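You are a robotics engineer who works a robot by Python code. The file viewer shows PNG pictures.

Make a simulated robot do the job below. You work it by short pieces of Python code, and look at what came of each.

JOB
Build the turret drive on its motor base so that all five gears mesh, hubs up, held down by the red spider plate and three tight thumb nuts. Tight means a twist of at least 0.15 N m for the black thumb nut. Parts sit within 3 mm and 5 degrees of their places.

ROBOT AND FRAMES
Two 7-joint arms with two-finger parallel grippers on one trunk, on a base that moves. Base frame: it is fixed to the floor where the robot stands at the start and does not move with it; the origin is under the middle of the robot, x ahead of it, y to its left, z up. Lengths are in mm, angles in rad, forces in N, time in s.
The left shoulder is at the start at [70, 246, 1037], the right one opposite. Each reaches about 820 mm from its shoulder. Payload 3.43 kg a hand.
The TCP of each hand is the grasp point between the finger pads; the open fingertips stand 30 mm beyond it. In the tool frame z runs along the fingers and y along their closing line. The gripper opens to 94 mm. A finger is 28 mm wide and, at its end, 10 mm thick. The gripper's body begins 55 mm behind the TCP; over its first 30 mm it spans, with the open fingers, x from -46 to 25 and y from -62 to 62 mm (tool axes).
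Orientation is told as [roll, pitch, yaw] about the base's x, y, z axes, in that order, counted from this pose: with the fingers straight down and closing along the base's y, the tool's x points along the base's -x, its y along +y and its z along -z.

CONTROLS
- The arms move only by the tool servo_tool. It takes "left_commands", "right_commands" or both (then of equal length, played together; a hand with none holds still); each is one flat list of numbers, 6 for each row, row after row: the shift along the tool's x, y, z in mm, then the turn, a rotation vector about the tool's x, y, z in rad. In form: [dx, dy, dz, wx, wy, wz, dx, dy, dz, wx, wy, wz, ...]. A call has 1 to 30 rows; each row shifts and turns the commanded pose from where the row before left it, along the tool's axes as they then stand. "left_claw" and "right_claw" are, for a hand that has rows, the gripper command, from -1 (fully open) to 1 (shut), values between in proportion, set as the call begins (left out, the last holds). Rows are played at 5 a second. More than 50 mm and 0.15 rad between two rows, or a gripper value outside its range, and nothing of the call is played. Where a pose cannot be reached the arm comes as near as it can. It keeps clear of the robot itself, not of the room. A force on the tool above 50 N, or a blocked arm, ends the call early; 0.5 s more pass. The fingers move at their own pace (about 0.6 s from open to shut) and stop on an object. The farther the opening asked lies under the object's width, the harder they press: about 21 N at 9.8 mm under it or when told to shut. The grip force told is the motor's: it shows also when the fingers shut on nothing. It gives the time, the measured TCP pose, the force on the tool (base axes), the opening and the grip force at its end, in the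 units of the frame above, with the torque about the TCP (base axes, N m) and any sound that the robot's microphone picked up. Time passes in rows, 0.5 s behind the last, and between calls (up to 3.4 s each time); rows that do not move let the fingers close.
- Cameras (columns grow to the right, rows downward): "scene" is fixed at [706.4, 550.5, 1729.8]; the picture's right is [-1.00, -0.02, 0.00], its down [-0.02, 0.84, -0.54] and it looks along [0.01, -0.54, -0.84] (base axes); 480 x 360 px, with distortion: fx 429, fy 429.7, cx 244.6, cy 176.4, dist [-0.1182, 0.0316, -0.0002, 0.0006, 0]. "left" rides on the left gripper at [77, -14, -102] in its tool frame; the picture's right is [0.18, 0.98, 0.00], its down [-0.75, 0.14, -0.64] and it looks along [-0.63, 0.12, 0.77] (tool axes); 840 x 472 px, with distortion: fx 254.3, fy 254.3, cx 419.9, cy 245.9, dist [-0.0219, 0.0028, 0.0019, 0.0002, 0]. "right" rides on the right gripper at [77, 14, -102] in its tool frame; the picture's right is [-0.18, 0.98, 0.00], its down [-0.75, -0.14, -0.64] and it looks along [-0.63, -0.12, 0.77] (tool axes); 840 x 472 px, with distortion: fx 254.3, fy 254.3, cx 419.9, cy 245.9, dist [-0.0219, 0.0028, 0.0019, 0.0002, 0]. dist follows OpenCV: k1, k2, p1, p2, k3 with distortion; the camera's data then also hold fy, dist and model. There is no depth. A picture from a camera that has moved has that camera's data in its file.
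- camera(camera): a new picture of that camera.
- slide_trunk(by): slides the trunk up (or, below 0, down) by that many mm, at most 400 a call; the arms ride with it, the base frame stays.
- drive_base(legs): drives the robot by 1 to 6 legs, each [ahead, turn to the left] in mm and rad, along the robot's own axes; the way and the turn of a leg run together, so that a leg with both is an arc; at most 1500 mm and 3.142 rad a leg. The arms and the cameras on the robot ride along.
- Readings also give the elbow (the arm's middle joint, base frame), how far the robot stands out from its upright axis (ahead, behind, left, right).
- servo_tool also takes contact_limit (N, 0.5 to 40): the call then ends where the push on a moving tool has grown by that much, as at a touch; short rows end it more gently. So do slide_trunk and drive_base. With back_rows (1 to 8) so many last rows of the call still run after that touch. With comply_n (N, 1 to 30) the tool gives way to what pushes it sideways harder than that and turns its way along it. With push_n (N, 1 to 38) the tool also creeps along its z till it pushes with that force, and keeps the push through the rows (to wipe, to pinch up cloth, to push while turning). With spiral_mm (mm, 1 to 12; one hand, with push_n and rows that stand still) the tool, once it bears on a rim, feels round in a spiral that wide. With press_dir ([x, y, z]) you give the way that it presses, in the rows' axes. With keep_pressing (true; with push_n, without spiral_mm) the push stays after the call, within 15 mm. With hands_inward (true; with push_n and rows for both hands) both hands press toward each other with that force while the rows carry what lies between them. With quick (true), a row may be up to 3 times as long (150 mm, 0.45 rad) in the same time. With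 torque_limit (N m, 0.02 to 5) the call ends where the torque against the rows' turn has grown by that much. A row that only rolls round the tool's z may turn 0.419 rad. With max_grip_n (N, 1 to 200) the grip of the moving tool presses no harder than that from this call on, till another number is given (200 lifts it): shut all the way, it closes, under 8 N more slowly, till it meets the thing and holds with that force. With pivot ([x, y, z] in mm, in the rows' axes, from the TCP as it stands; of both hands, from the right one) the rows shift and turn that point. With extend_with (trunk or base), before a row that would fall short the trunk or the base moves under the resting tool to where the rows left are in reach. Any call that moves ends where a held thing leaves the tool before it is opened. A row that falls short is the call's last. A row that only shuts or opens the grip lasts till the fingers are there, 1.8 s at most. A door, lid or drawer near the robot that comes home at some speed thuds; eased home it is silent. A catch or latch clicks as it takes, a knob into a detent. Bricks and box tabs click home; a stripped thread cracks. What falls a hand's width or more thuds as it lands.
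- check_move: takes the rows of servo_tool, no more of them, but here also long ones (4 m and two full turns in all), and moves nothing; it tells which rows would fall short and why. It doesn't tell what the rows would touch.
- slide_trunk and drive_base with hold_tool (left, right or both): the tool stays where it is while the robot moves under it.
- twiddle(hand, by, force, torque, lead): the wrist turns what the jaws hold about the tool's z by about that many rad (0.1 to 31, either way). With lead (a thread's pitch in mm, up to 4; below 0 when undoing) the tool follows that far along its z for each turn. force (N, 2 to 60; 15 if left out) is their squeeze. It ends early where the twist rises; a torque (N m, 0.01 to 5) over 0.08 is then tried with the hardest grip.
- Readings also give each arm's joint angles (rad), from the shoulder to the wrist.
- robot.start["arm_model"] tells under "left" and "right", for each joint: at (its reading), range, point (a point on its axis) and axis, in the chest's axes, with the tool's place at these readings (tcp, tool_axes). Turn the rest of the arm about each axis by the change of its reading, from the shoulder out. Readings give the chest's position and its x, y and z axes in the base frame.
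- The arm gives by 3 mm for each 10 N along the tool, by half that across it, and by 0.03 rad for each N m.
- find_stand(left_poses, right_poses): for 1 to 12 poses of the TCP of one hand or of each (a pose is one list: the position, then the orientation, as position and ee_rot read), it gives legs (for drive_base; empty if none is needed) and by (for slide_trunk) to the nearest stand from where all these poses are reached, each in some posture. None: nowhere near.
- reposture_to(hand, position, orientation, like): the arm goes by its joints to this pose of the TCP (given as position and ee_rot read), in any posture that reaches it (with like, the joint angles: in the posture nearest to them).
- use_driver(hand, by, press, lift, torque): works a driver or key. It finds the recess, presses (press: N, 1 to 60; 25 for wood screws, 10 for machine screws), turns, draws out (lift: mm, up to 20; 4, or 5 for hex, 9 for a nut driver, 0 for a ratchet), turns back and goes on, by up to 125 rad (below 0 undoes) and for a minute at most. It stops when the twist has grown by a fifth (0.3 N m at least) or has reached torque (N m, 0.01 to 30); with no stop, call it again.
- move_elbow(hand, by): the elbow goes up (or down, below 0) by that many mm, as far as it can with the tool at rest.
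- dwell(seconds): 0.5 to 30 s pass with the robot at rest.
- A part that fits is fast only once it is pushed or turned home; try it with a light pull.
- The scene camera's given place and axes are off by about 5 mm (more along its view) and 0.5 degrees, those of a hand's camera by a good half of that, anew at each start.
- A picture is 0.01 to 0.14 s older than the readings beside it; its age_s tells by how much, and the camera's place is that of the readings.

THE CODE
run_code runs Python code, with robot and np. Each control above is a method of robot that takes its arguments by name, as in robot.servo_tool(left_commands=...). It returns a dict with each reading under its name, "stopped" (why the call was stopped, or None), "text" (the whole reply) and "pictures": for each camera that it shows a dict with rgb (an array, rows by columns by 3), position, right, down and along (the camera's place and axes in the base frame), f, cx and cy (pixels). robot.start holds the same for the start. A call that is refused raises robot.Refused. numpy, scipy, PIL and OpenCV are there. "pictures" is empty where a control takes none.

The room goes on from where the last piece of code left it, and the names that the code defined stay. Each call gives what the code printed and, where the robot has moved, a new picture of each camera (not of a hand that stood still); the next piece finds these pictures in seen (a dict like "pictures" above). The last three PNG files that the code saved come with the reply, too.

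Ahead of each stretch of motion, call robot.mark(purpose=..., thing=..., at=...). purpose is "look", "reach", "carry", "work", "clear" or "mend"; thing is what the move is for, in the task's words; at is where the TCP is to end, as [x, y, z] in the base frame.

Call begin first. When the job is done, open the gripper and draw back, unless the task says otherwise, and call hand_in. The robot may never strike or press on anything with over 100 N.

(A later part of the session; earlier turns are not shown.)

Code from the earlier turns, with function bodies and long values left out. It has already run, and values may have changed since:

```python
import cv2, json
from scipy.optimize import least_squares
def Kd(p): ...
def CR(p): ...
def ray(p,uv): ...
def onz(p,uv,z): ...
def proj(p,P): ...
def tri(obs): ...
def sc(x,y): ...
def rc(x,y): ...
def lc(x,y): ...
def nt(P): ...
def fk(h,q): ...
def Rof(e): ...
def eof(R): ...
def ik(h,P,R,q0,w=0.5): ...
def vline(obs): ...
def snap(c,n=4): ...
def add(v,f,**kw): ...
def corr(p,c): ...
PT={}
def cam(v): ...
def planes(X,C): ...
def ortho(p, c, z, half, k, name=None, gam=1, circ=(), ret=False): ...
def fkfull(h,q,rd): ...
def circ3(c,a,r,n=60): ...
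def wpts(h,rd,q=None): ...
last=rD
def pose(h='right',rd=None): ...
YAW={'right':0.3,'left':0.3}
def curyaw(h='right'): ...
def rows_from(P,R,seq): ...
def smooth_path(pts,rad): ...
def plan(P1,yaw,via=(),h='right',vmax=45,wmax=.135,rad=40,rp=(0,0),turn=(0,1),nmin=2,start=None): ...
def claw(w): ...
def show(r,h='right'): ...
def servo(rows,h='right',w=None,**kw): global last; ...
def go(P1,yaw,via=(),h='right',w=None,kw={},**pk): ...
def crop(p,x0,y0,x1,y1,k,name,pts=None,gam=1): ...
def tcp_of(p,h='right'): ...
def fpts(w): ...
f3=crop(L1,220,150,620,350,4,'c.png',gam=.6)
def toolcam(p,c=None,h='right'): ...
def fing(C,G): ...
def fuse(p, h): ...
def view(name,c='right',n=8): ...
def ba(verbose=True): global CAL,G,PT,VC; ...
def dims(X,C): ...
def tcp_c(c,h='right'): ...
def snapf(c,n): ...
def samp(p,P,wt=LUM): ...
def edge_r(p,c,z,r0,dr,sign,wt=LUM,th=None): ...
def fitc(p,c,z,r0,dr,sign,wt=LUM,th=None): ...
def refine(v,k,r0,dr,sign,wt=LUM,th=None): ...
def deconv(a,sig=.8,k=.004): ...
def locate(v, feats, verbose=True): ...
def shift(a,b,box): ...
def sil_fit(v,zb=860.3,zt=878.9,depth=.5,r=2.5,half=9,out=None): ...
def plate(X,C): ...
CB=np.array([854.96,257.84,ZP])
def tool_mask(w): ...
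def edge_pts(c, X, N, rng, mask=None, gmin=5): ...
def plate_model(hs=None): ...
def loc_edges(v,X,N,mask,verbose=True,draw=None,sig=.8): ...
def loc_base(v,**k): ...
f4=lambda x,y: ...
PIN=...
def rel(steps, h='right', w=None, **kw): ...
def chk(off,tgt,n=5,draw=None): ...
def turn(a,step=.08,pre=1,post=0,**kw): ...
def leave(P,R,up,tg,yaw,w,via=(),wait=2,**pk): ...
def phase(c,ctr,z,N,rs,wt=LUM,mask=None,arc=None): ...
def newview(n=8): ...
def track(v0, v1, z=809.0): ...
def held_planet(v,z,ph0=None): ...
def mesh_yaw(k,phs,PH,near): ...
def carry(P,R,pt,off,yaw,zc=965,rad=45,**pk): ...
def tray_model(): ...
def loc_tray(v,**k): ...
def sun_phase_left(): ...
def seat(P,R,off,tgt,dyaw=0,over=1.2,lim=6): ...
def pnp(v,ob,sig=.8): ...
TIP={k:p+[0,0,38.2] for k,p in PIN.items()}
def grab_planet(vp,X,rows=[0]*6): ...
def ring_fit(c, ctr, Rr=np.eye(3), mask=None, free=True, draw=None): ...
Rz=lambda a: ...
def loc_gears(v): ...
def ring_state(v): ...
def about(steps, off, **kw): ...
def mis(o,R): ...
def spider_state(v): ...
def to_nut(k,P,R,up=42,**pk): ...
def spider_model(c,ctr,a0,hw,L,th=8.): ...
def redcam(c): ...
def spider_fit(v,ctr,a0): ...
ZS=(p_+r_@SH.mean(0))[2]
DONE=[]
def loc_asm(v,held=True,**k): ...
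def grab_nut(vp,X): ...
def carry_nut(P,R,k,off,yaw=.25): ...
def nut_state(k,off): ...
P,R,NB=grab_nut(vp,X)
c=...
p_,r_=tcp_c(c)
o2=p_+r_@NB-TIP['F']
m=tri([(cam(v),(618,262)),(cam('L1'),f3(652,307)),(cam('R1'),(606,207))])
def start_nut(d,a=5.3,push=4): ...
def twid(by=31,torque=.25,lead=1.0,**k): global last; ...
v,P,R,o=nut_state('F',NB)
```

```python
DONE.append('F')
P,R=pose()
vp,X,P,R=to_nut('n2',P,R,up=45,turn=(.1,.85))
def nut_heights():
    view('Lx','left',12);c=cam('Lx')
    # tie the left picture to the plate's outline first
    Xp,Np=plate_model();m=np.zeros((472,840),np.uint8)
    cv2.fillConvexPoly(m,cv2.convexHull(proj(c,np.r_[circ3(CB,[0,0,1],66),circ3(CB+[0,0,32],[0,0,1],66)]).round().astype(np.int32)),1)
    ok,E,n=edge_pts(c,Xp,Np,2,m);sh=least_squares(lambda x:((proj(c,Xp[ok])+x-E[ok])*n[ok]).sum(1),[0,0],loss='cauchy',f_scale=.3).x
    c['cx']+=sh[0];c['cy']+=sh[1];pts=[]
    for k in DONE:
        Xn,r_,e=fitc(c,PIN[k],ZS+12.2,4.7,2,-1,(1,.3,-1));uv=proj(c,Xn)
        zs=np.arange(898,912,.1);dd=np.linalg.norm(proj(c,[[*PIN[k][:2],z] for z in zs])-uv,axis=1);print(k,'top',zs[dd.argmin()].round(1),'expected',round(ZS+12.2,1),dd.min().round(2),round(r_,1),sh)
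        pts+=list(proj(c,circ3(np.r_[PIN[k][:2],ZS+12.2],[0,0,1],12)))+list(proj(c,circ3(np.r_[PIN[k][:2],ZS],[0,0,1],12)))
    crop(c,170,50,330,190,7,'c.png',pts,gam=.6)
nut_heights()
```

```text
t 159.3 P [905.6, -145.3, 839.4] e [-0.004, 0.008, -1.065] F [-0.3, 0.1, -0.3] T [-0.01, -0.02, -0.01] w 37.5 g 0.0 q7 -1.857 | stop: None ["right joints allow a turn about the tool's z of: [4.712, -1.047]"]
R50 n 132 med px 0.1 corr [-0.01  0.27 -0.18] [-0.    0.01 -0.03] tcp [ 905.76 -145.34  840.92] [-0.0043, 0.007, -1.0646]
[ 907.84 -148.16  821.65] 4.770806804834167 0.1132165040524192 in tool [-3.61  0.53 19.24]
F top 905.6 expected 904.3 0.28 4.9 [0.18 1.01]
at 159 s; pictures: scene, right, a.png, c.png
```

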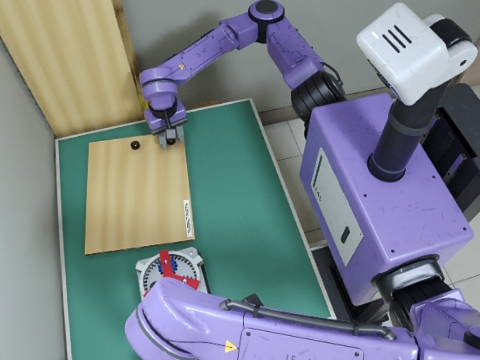

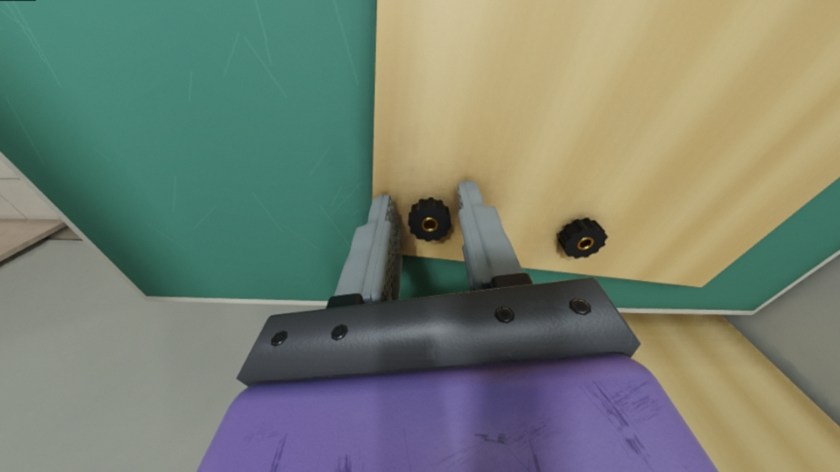

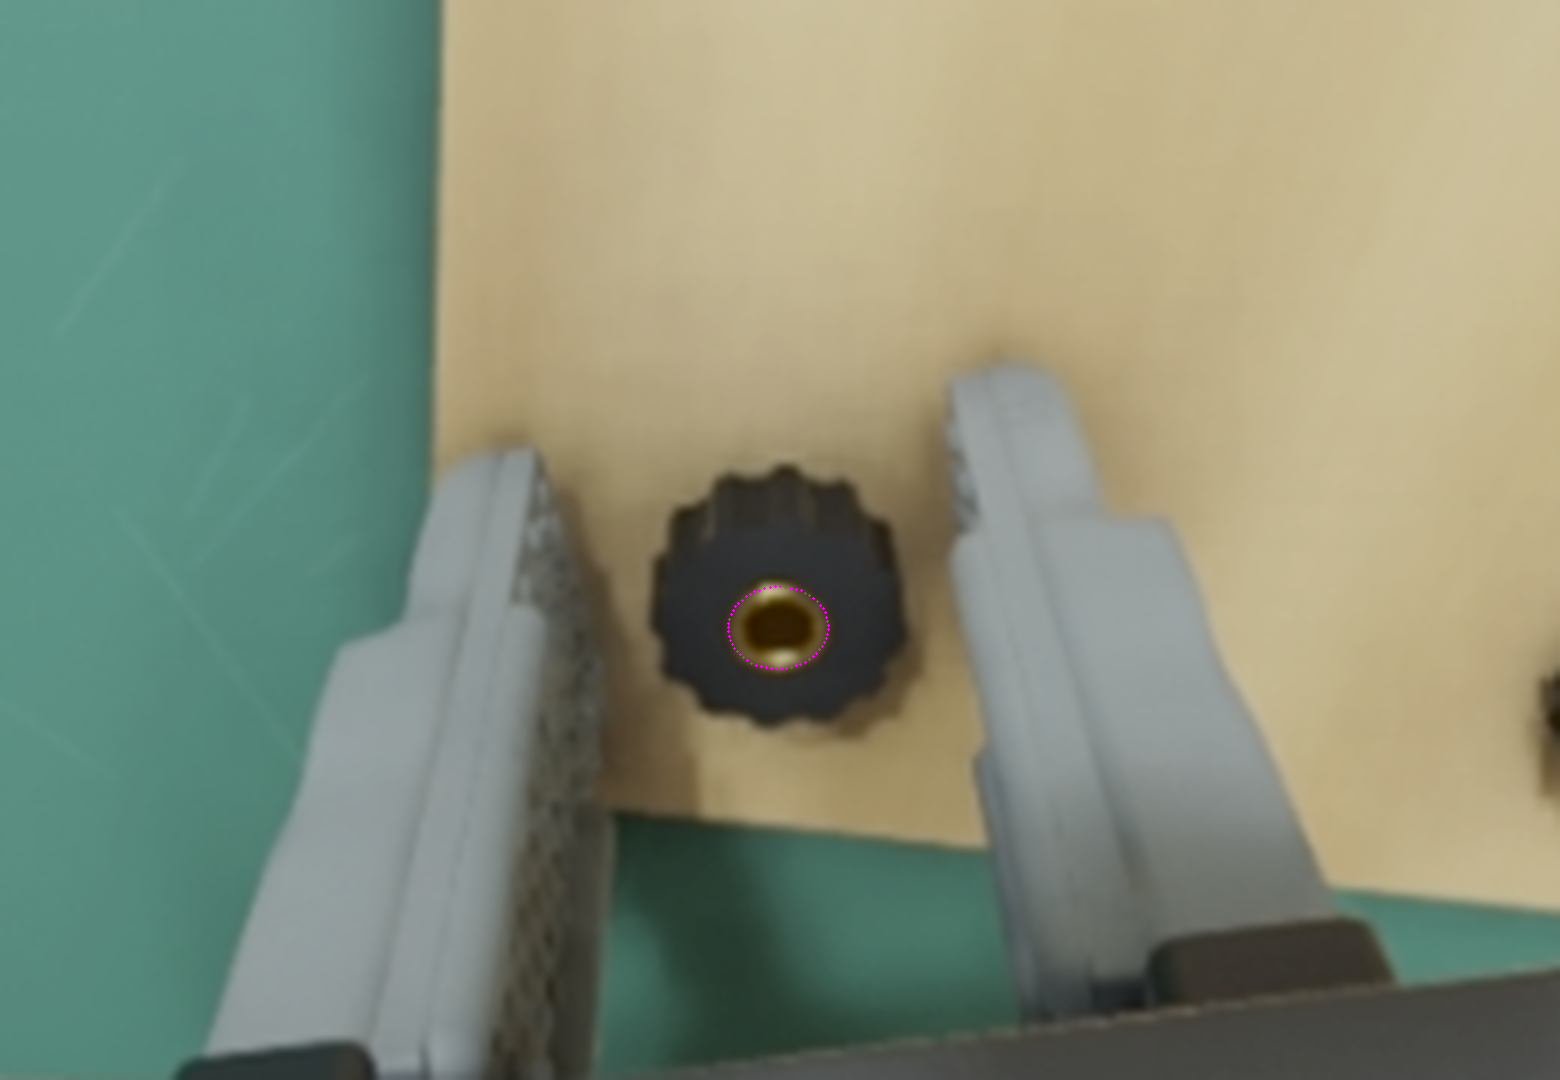

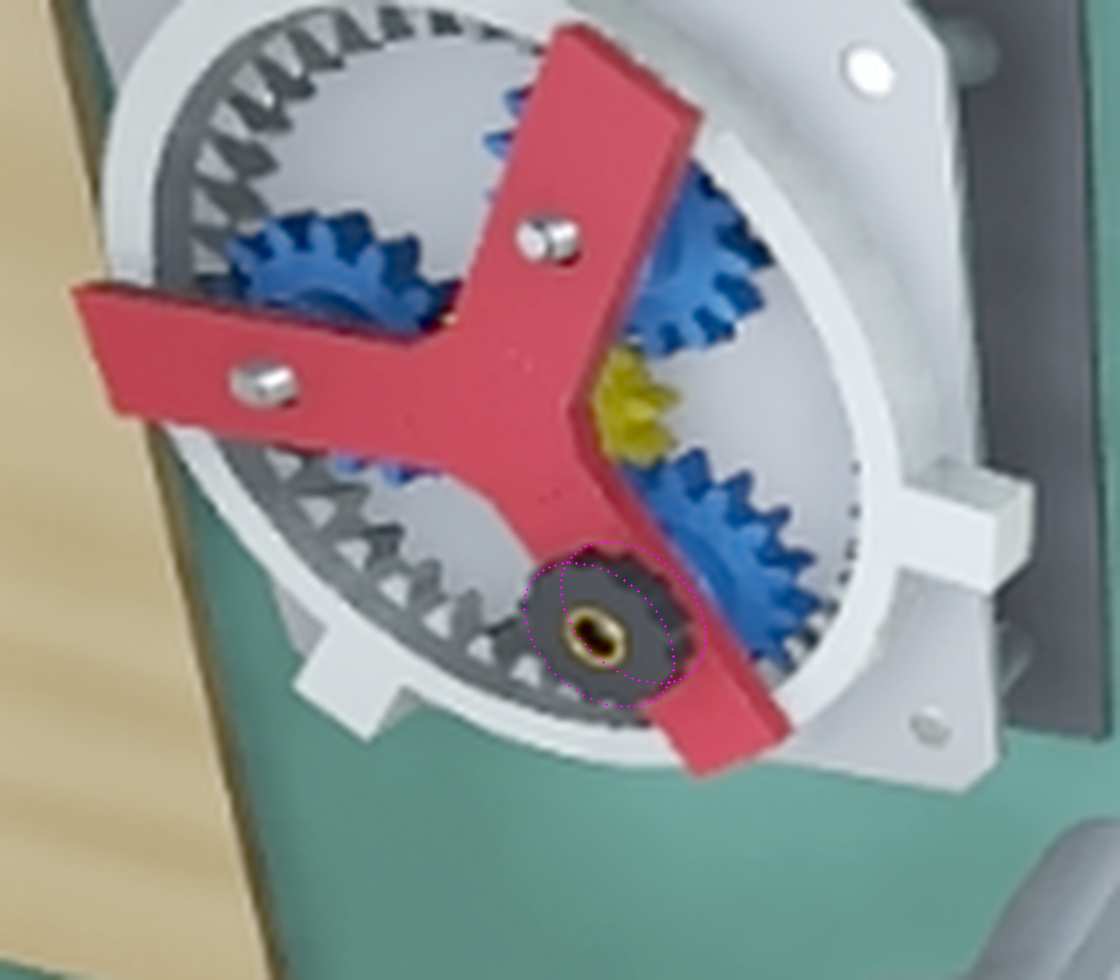

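```python
def centre_nut(k,vp,X):
    P,R=tcp_c(cam(vp));d=R.T@(X-P)
    if abs(d[0])>.9 or abs(d[2]-22.5)>1.6 or abs(d[1])>3:
        e=np.array([d[0]*.85,d[1]*.7,(d[2]-22.5)*.9])
        servo([*(e/2),0,0,0]*2)
        vp=newview();P,R=loc_tray(vp)
        X,r_,e=fitc(cam(vp),X,X[2],4.7,1.3,-1,(1,.3,-1));print(X,r_,e,'in tool',R.T@(X-P))
    return vp,X
vp,X=centre_nut('n2',vp,X)
P,R=tcp_c(cam(vp));assert abs((R.T@(X-P))[0])<1.3
P,R,NB=grab_nut(vp,X)
assert 20<last['right_width']<26
def carry_nut(P,R,k,off,yaw=.25):
    robot.mark(purpose='carry',thing='black thumb nut',at=(TIP[k]+[0,0,off[2]]).round().tolist())
    e=eof(R);rp=e[:2]*.5
    tg=TIP[k]+[0,0,7]-Rof([*rp,yaw])@off;u=(tg-P)*[1,1,0];u/=np.linalg.norm(u)
    go(tg,yaw,via=[P+[0,0,70],tg-95*u+[0,0,30],tg+[0,0,28]],start=(P,Rof([*(e[:2]*.7),e[2]])),rad=45,turn=(.12,.9))
    return nut_state(k,off)
v,P,R,o=carry_nut(P,R,'N',NB,yaw=.35)
```

```text
t 160.0 P [906.9, -148.7, 845.3] e [-0.003, 0.008, -1.065] F [-0.1, 0.0, 0.3] T [0.0, -0.02, -0.02] w 37.5 g 0.1 q7 -1.876 | stop: None ["right joints allow a turn about the tool's z of: [4.887, -1.047]"]
R51 n 151 med px 0.1 corr [ 0.27 -0.98  0.25] [0.   0.   0.01] tcp [ 907.25 -148.28  844.81] [-0.0033, 0.0065, -1.0648]
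[ 907.88 -148.08  821.65] 4.734699208329727 0.1700305535487495 in tool [-0.28  0.72 23.15]
t 160.6 P [906.0, -148.6, 844.1] e [-0.003, 0.006, -1.066] F [0.4, 0.0, 0.8] T [0.01, 0.01, 0.02] w 23.7 g 20.9 q7 -1.88 | stop: None ["right joints allow a turn about the tool's z of: [4.887, -1.047]"]
R52 n 140 med px 0.1 corr [ 0.76  0.7  -0.69] [ 0.    0.   -0.06] tcp [ 907.32 -148.71  845.57] [-0.003, 0.0059, -1.065]
4.79151121275727 0.16145826932852772 in tool [-0.57 -0.15 23.91]
t 164.4 P [824.3, 266.4, 942.0] e [0.002, -0.001, 0.343] F [-0.1, 0.1, 0.3] T [-0.04, 0.0, 0.0] w 23.6 g 21.1 q7 -2.417 | stop: None ["right joints allow a turn about the tool's z of: [5.411, -0.524]"]
R53 n 125 med px 0.19 corr [-0.49 -0.28  0.14] [-0.01  0.   -0.01] tcp [824.46 265.81 942.39] [0.0021, -0.0004, 0.3435]
nut bottom - stud tip [3.06 0.79 7.38]
at 164 s; pictures: scene, right, a.png
```

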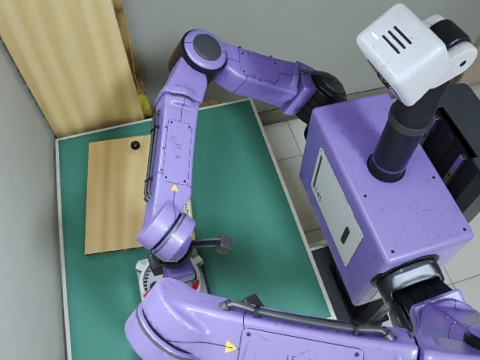

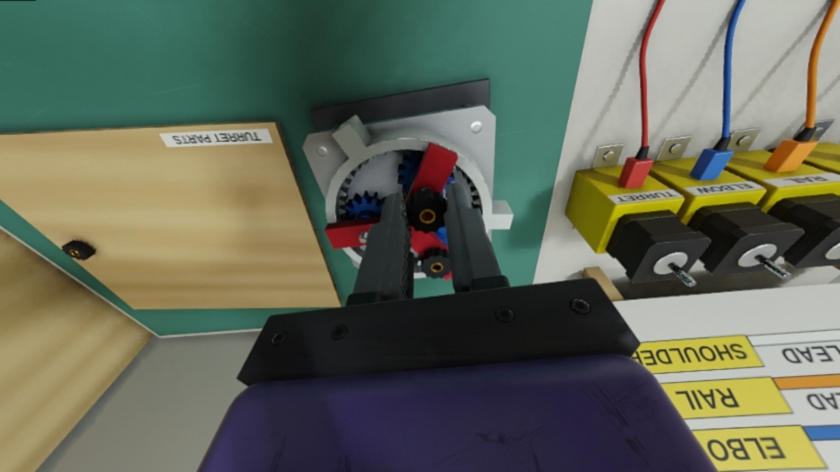

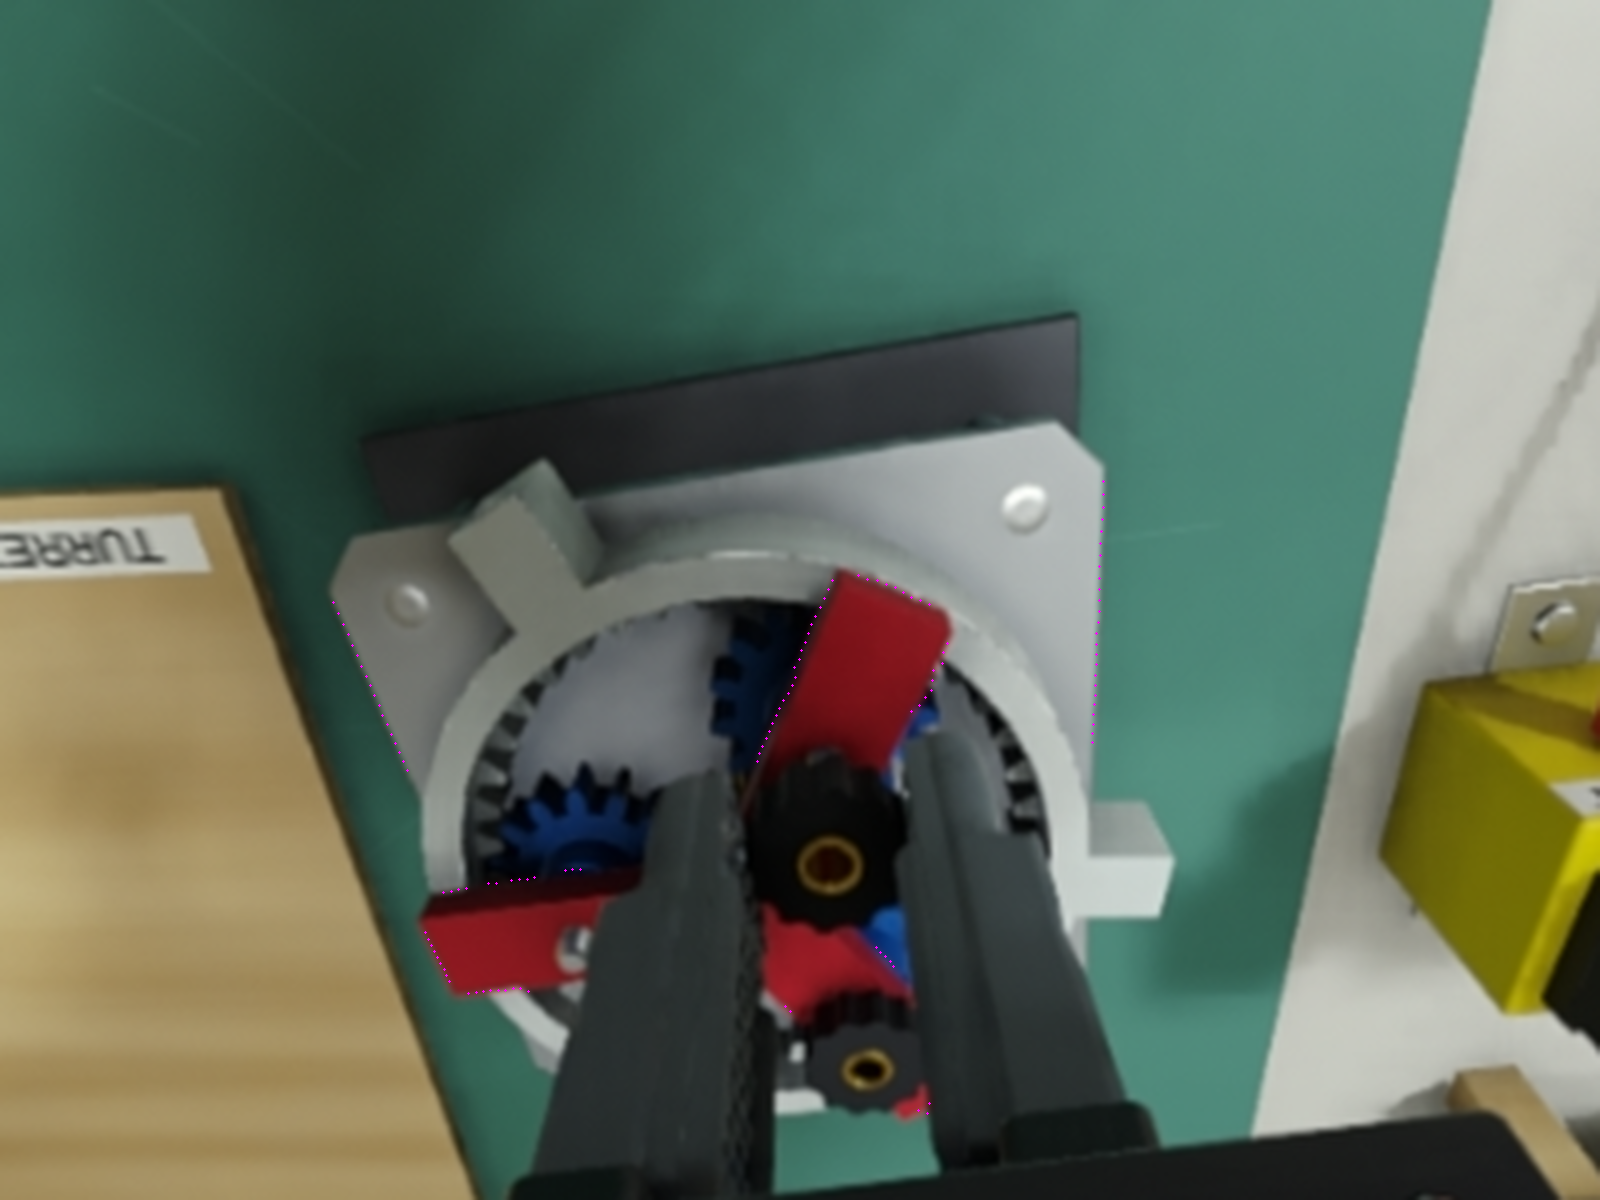

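```python
c=pnp(v,[(TIP['R'],f4(572,955)),(PT['A'],f4(407,604)),(PT['B'],f4(1024,509)),(PT['t2'],f4(222,490)),(PT['lowB'],f4(1079,318))]);p_,r_=tcp_c(c);o2=p_+r_@NB-TIP['N'];print(o2)
def ztop(c,k,uv):
    zs=np.arange(895,915,.1);dd=np.linalg.norm(proj(c,[[*PIN[k][:2],z] for z in zs])-uv,axis=1);return zs[dd.argmin()].round(1),dd.min().round(2)
print('nut F top',ztop(c,'F',f4(867,1069)),ztop(cam(v),'F',f4(867,1069)))
o=(o+o2)/2
rel([(-o[0]*.42,-o[1]*.42,-2),(-o[0]*.42,-o[1]*.42,-2.5)])
v,P,R,o=nut_state('N',NB)
if np.hypot(*o[:2])<1.5:
    rel([(-o[0]*.5,-o[1]*.5,-.8)]+[(0,0,-1.2)]*7,contact_limit=4)
    v,P,R,o=nut_state('N',NB)
```

```text
res [ 0.35  0.66 -0.04 -0.23  0.13 -0.27 -0.08 -0.21 -0.47  0.05] corr [-0.57  0.   -1.54] [ 0.01 -0.04 -0.05]
[2.19 0.45 8.81]
nut F top (np.float64(905.8), np.float64(0.12)) (np.float64(905.4), np.float64(0.04))
t 165.3 P [821.0, 264.0, 938.5] e [0.002, -0.001, 0.343] F [1.1, 0.4, 0.1] T [-0.05, 0.01, 0.03] w 23.6 g 20.8 q7 -2.402 | stop: None ["right joints allow a turn about the tool's z of: [5.411, -0.524]"]
R54 n 119 med px 0.11 corr [-0.19 -0.02  1.24] [-0.01  0.   -0.02] tcp [821.84 263.3  937.86] [0.0013, -0.0009, 0.343]
nut bottom - stud tip [ 0.47 -1.74  2.85]
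at 165 s; pictures: scene, right, a.png
```

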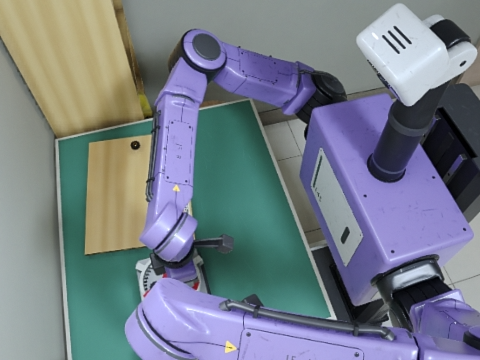

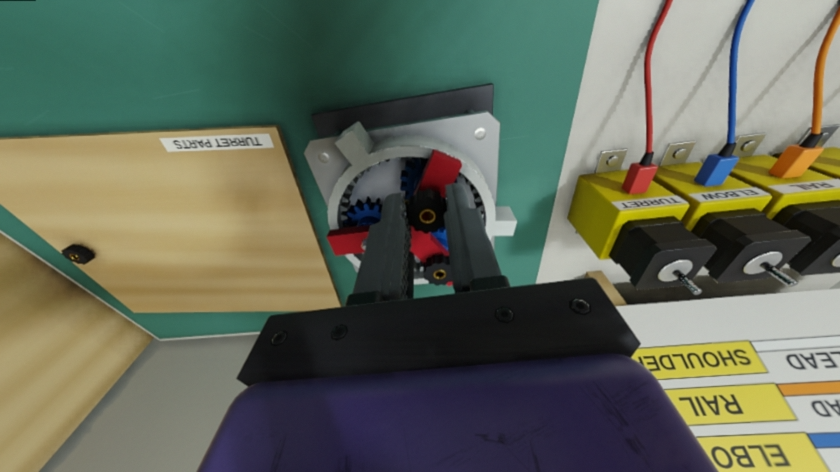

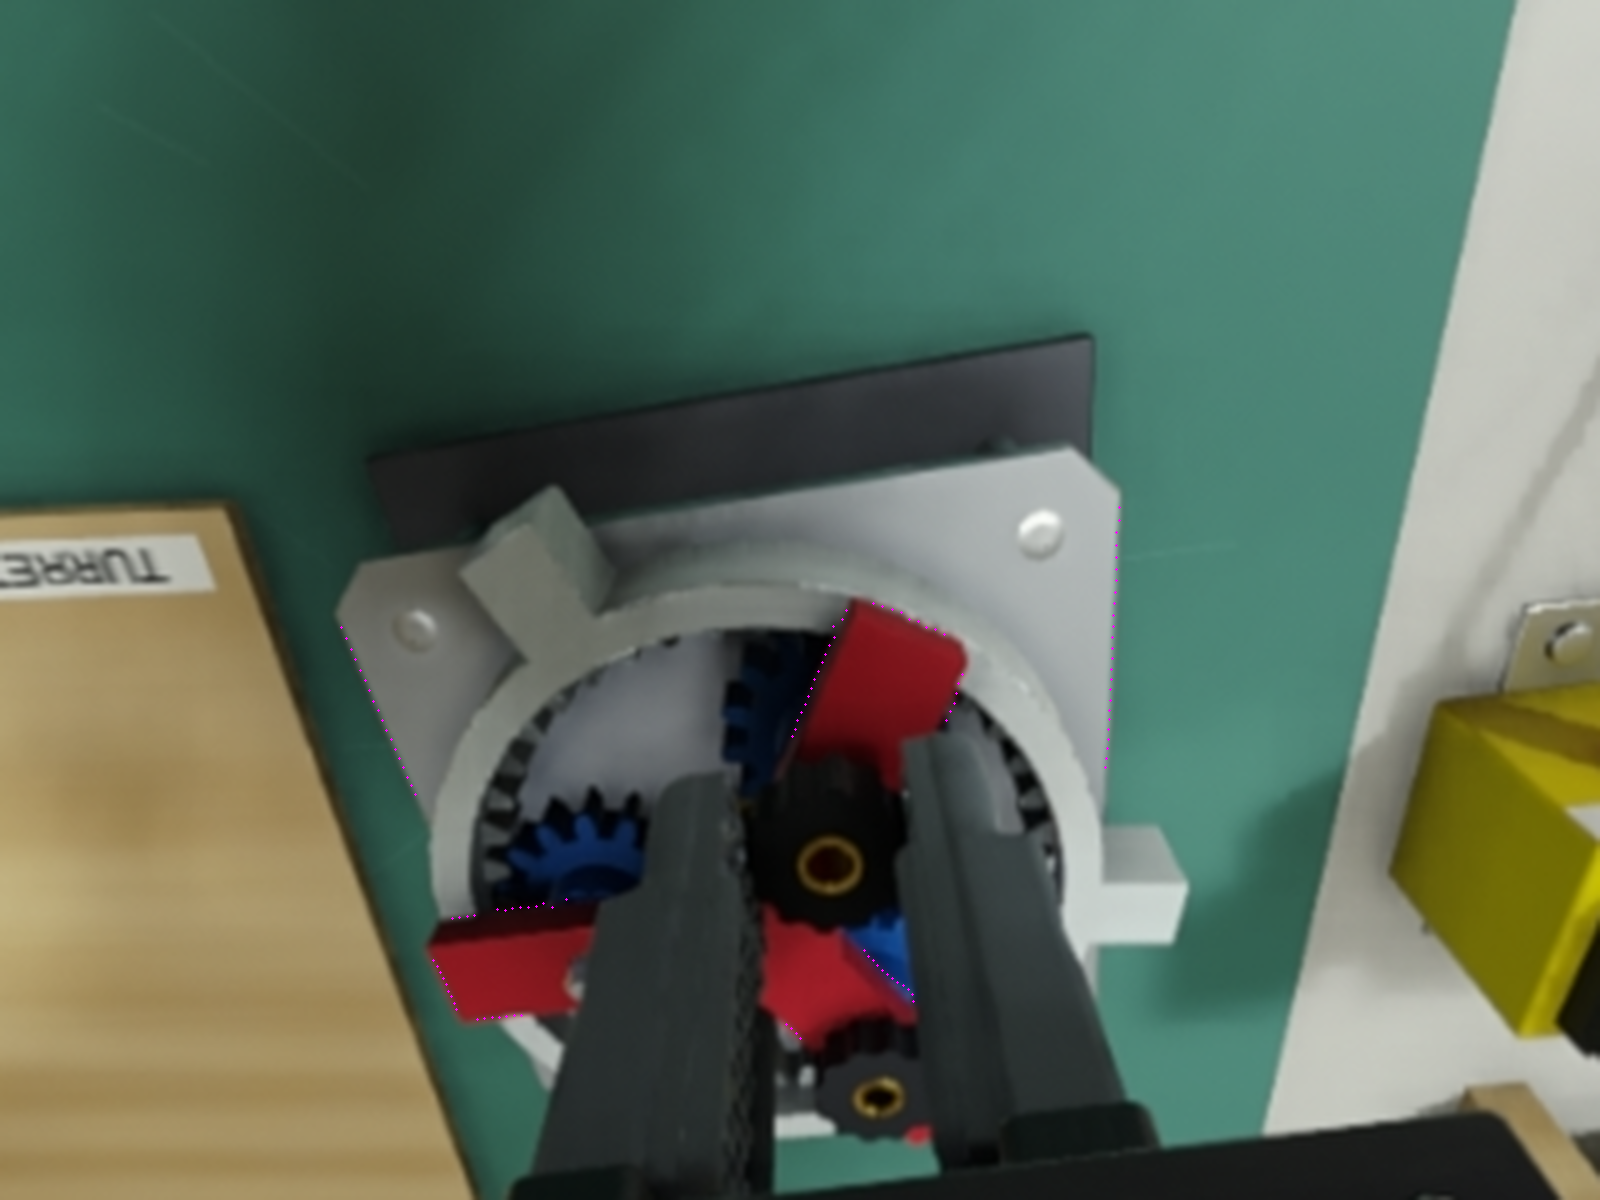

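```python
rel([(0,.8,-.8)])
v,P,R,o=nut_state('N',NB)
if np.hypot(o[0]-.4,o[1])<1.4:
    rel([(0,0,-1.2)]*7,contact_limit=4)
    v,P,R,o=nut_state('N',NB)
```

```text
t 165.9 P [822.1, 265.2, 937.0] e [0.002, -0.001, 0.341] F [0.9, -0.2, -0.5] T [-0.01, -0.03, 0.0] w 23.6 g 20.8 q7 -2.402 | stop: None ["right joints allow a turn about the tool's z of: [5.411, -0.524]"]
R55 n 113 med px 0.1 corr [-0.77  0.07  0.32] [-0.   -0.   -0.01] tcp [822.03 264.37 937.54] [0.002, 0.0001, 0.3424]
nut bottom - stud tip [ 0.62 -0.66  2.53]
t 167.4 P [820.9, 265.0, 933.8] e [0.002, -0.001, 0.343] F [0.7, 0.4, -0.5] T [0.02, -0.01, 0.01] w 23.6 g 21.3 q7 -2.393 | stop: stopped in row 5 (right hand): the force on the tool changed by as much as was asked; the commanded pose now lies on the row's line, as far along as the tool got ["right joints allow a turn about the tool's z of: [5.411, -0.524]", "stopped in row 5 (right hand): the force on the tool changed by as much as was asked; the commanded pose now lies on the row's line, as far along as the tool got"]
R56 n 116 med px 0.11 corr [-0.4  -0.08  0.71] [-0.01 -0.   -0.02] tcp [821.63 264.87 933.71] [0.0009, -0.0012, 0.3433]
nut bottom - stud tip [ 0.28 -0.18 -1.3 ]
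at 167 s; pictures: scene, right, a.png
```

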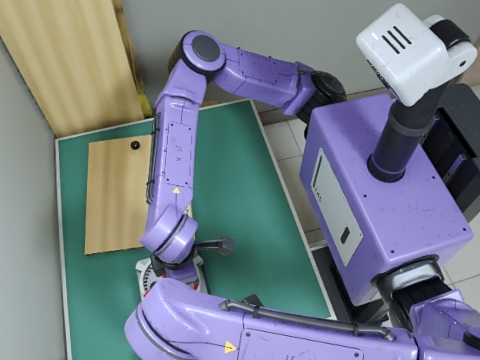

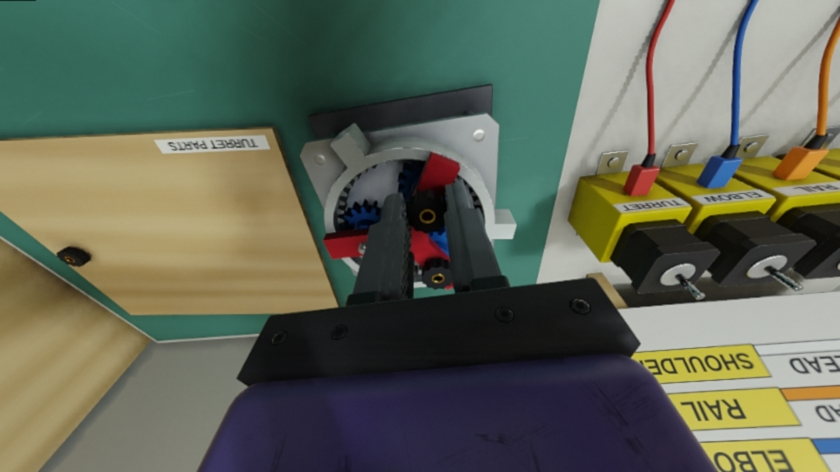

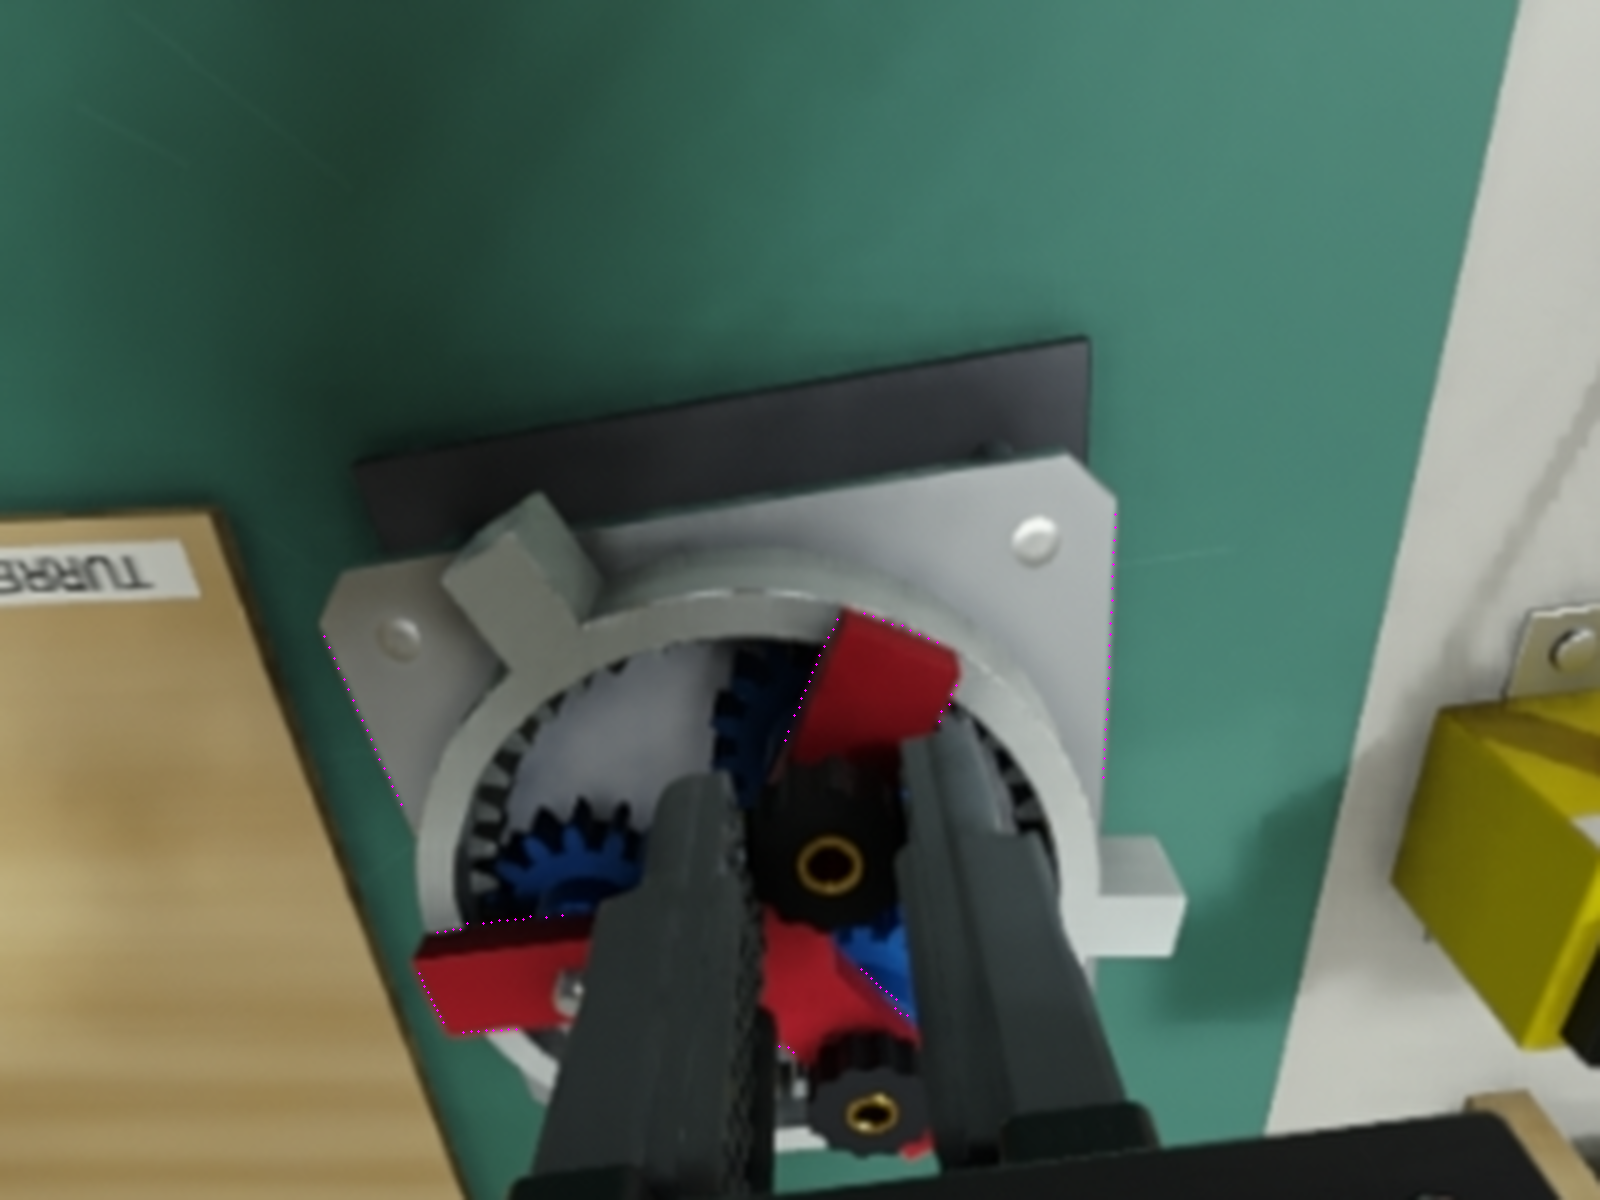

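```python
robot.mark(purpose='work',thing='black thumb nut',at=[822,265,928])
start_nut((.3,.1),a=5.15)
v,P,R,o=nut_state('N',NB)
if last['stopped'] is None and o[2]<-1.8:
    twid()
    v,P,R,o=nut_state('N',NB)
crop(view('Lx','left',6),170,50,330,190,6,'c.png',gam=.7);
```

```text
t 171.2 P [821.4, 266.1, 930.9] e [-0.004, -0.003, 1.483] F [1.6, 1.5, 2.9] T [0.01, -0.11, 0.0] w 23.6 g 21.0 q7 2.758 | stop: None ["right joints allow a turn about the tool's z of: [0.175, -5.76]"]
R57 n 187 med px 0.12 corr [-1.15  0.44 -0.52] [ 0.01 -0.01  0.  ] tcp [821.89 265.16 931.64] [-0.0038, -0.0038, 1.4839]
nut bottom - stud tip [ 0.19  0.71 -3.37]
t 228.8 P [823.1, 266.1, 925.9] e [-0.003, 0.007, -2.186] F [0.0, 0.1, -0.2] T [0.0, -0.01, 0.01] w 37.7 g 0.1 q7 0.147 | stop: the twist at the wrist rose to the torque asked for ['fingers rolled: 20.351', 'strokes: 10', 'stopped: the twist at the wrist rose to the torque asked for']
R58 n 191 med px 0.2 corr [-1.58  0.12  0.6 ] [0.01 0.25 0.06] tcp [822.28 265.44 925.79] [0.0017, 0.0047, -2.1853]
nut bottom - stud tip [-0.06 -0.11 -9.22]
at 229 s; pictures: scene, right, a.png, c.png
```

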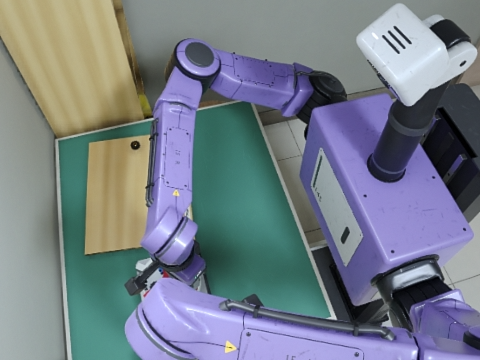

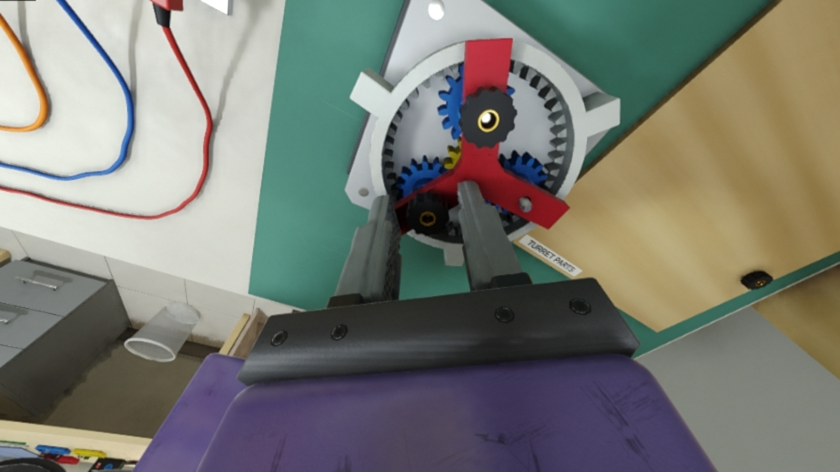

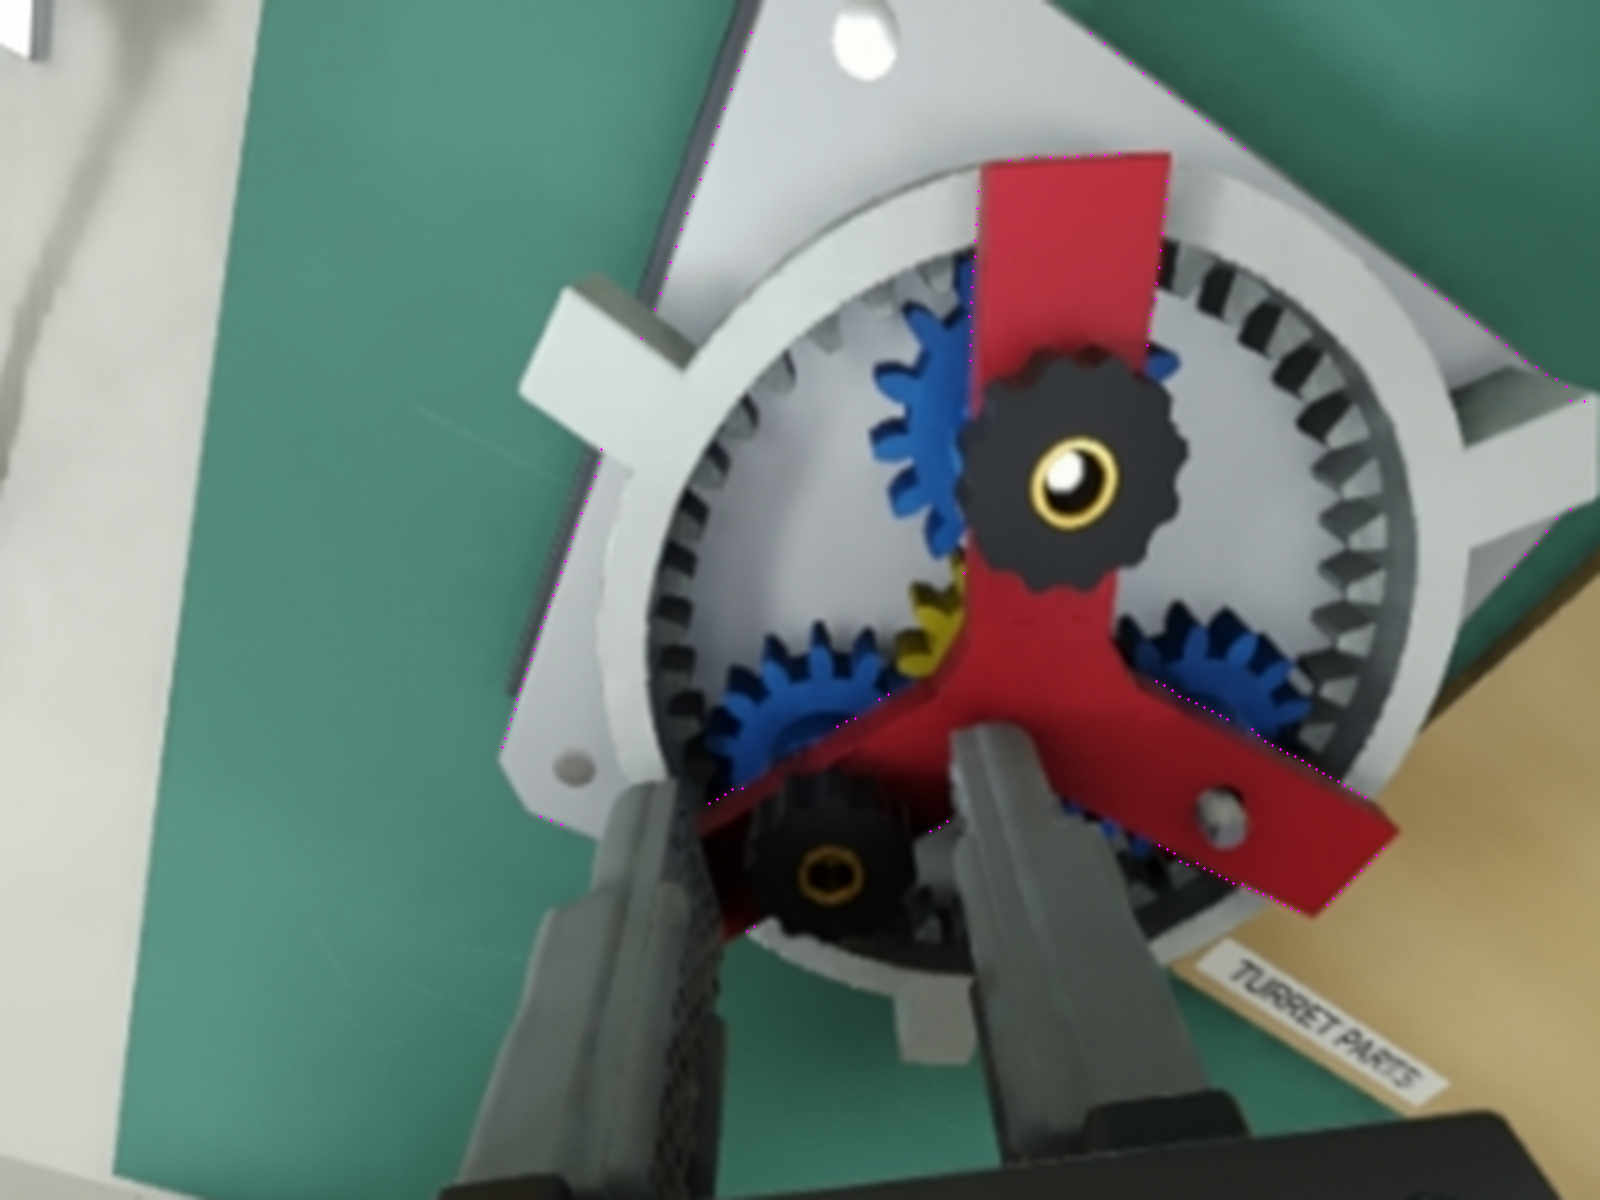

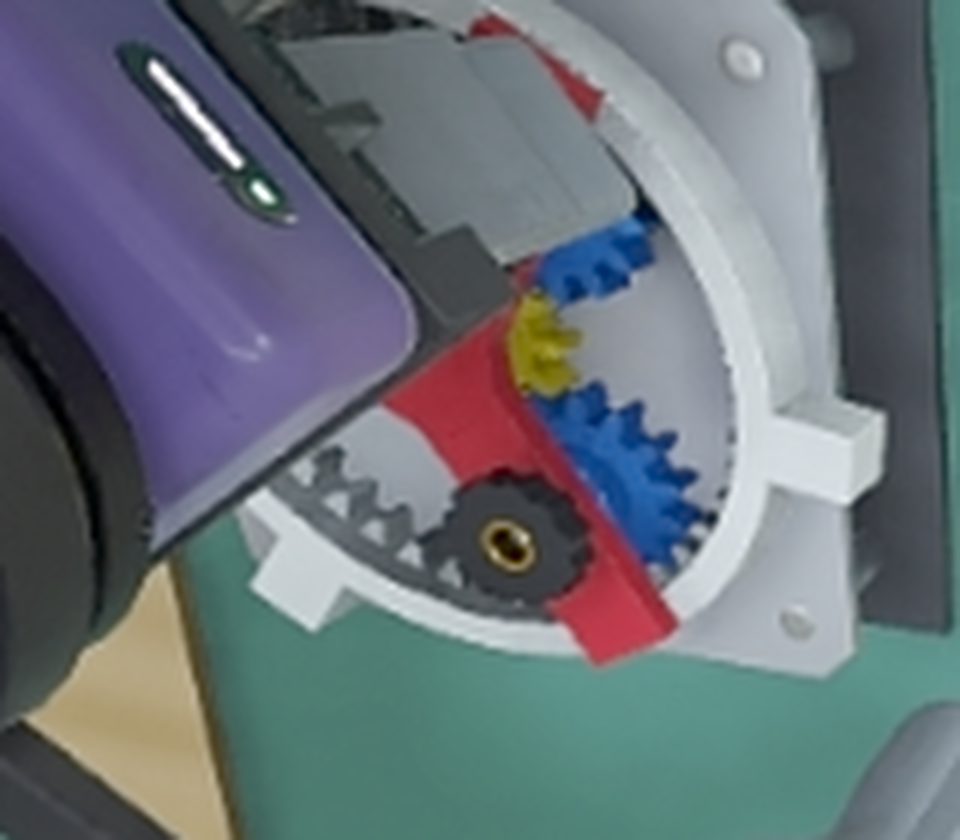

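```python
print('nut N top',ztop(cam(v),'N',f4(830,875)),'F',ztop(cam(v),'F',f4(1074,483)))
DONE.append('N')
P=(P+pose()[0])/2;e=np.array(last['right_ee_rot']);R=Rof([*(e[:2]*.3),e[2]])
vp,X,P,R=to_nut('n1',P,R,up=45,turn=(.1,.85))
vp,X=centre_nut('n1',vp,X)
nut_heights()
P,R=tcp_c(cam(vp));assert abs((R.T@(X-P))[0])<1.3
P,R,NB=grab_nut(vp,X)
assert 20<last['right_width']<26
v,P,R,o=carry_nut(P,R,'R',NB,yaw=.25)
```

```text
nut N top (np.float64(905.0), np.float64(0.05)) F (np.float64(905.0), np.float64(0.34))
t 232.3 P [1001.4, -130.2, 843.1] e [0.0, 0.003, -1.087] F [-0.1, -0.3, 0.2] T [-0.03, 0.01, 0.01] w 37.7 g 0.0 q7 -1.845 | stop: None ["right joints allow a turn about the tool's z of: [4.887, -1.047]"]
R59 n 201 med px 0.01 corr [-0.24 -0.54 -0.77] [ 0.08  0.   -0.04] tcp [1000.95 -129.73  844.09] [0.0004, 0.0041, -1.087]
[1002.01 -130.77  821.63] 4.849935887930891 0.09455276096356335 in tool [-1.5   0.44 22.46]
t 233.3 P [1002.0, -131.6, 843.8] e [0.001, 0.003, -1.087] F [-0.1, -0.7, -0.9] T [0.0, 0.01, 0.03] w 37.7 g 0.1 q7 -1.848 | stop: None ["right joints allow a turn about the tool's z of: [4.887, -1.047]"]
R60 n 201 med px 0.02 corr [-0.95 -0.28  0.02] [ 0.04 -0.   -0.02] tcp [1000.98 -131.84  844.18] [0.0012, 0.0036, -1.0871]
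[1002.12 -130.74  821.63] 4.788158426641847 0.1610351658902624 in tool [ 0.37  1.5  22.56]
F top 905.7 expected 904.3 0.28 4.9 [0.23 0.92]
N top 905.8 expected 904.3 0.13 4.8 [0.23 0.92]
t 233.9 P [1001.6, -131.6, 843.4] e [0.001, 0.003, -1.087] F [0.1, 0.4, -0.3] T [-0.01, 0.02, -0.04] w 23.5 g 20.8 q7 -1.848 | stop: None ["right joints allow a turn about the tool's z of: [4.887, -1.047]"]
R61 n 192 med px 0.1 corr [-1.06 -0.39 -0.03] [ 0.03  0.   -0.01] tcp [1000.49 -131.79  843.77] [0.0012, 0.0034, -1.0871]
4.8281385949547415 0.1354359419212072 in tool [-0.71 -0.15 22.14]
t 237.5 P [864.1, 224.7, 941.9] e [-0.003, 0.002, 0.254] F [-0.7, -0.1, -0.5] T [-0.03, -0.04, -0.01] w 23.5 g 21.0 q7 -2.44 | stop: None ["right joints allow a turn about the tool's z of: [5.411, -0.524]"]
R62 n 109 med px 0.19 corr [ 0.05 -0.62  0.21] [-0.29 -0.01 -0.01] tcp [864.49 224.44 941.55] [-0.003, -0.0039, 0.2531]
nut bottom - stud tip [ 0.36 -1.24  8.32]
at 238 s; pictures: scene, right, c.png, a.png
```

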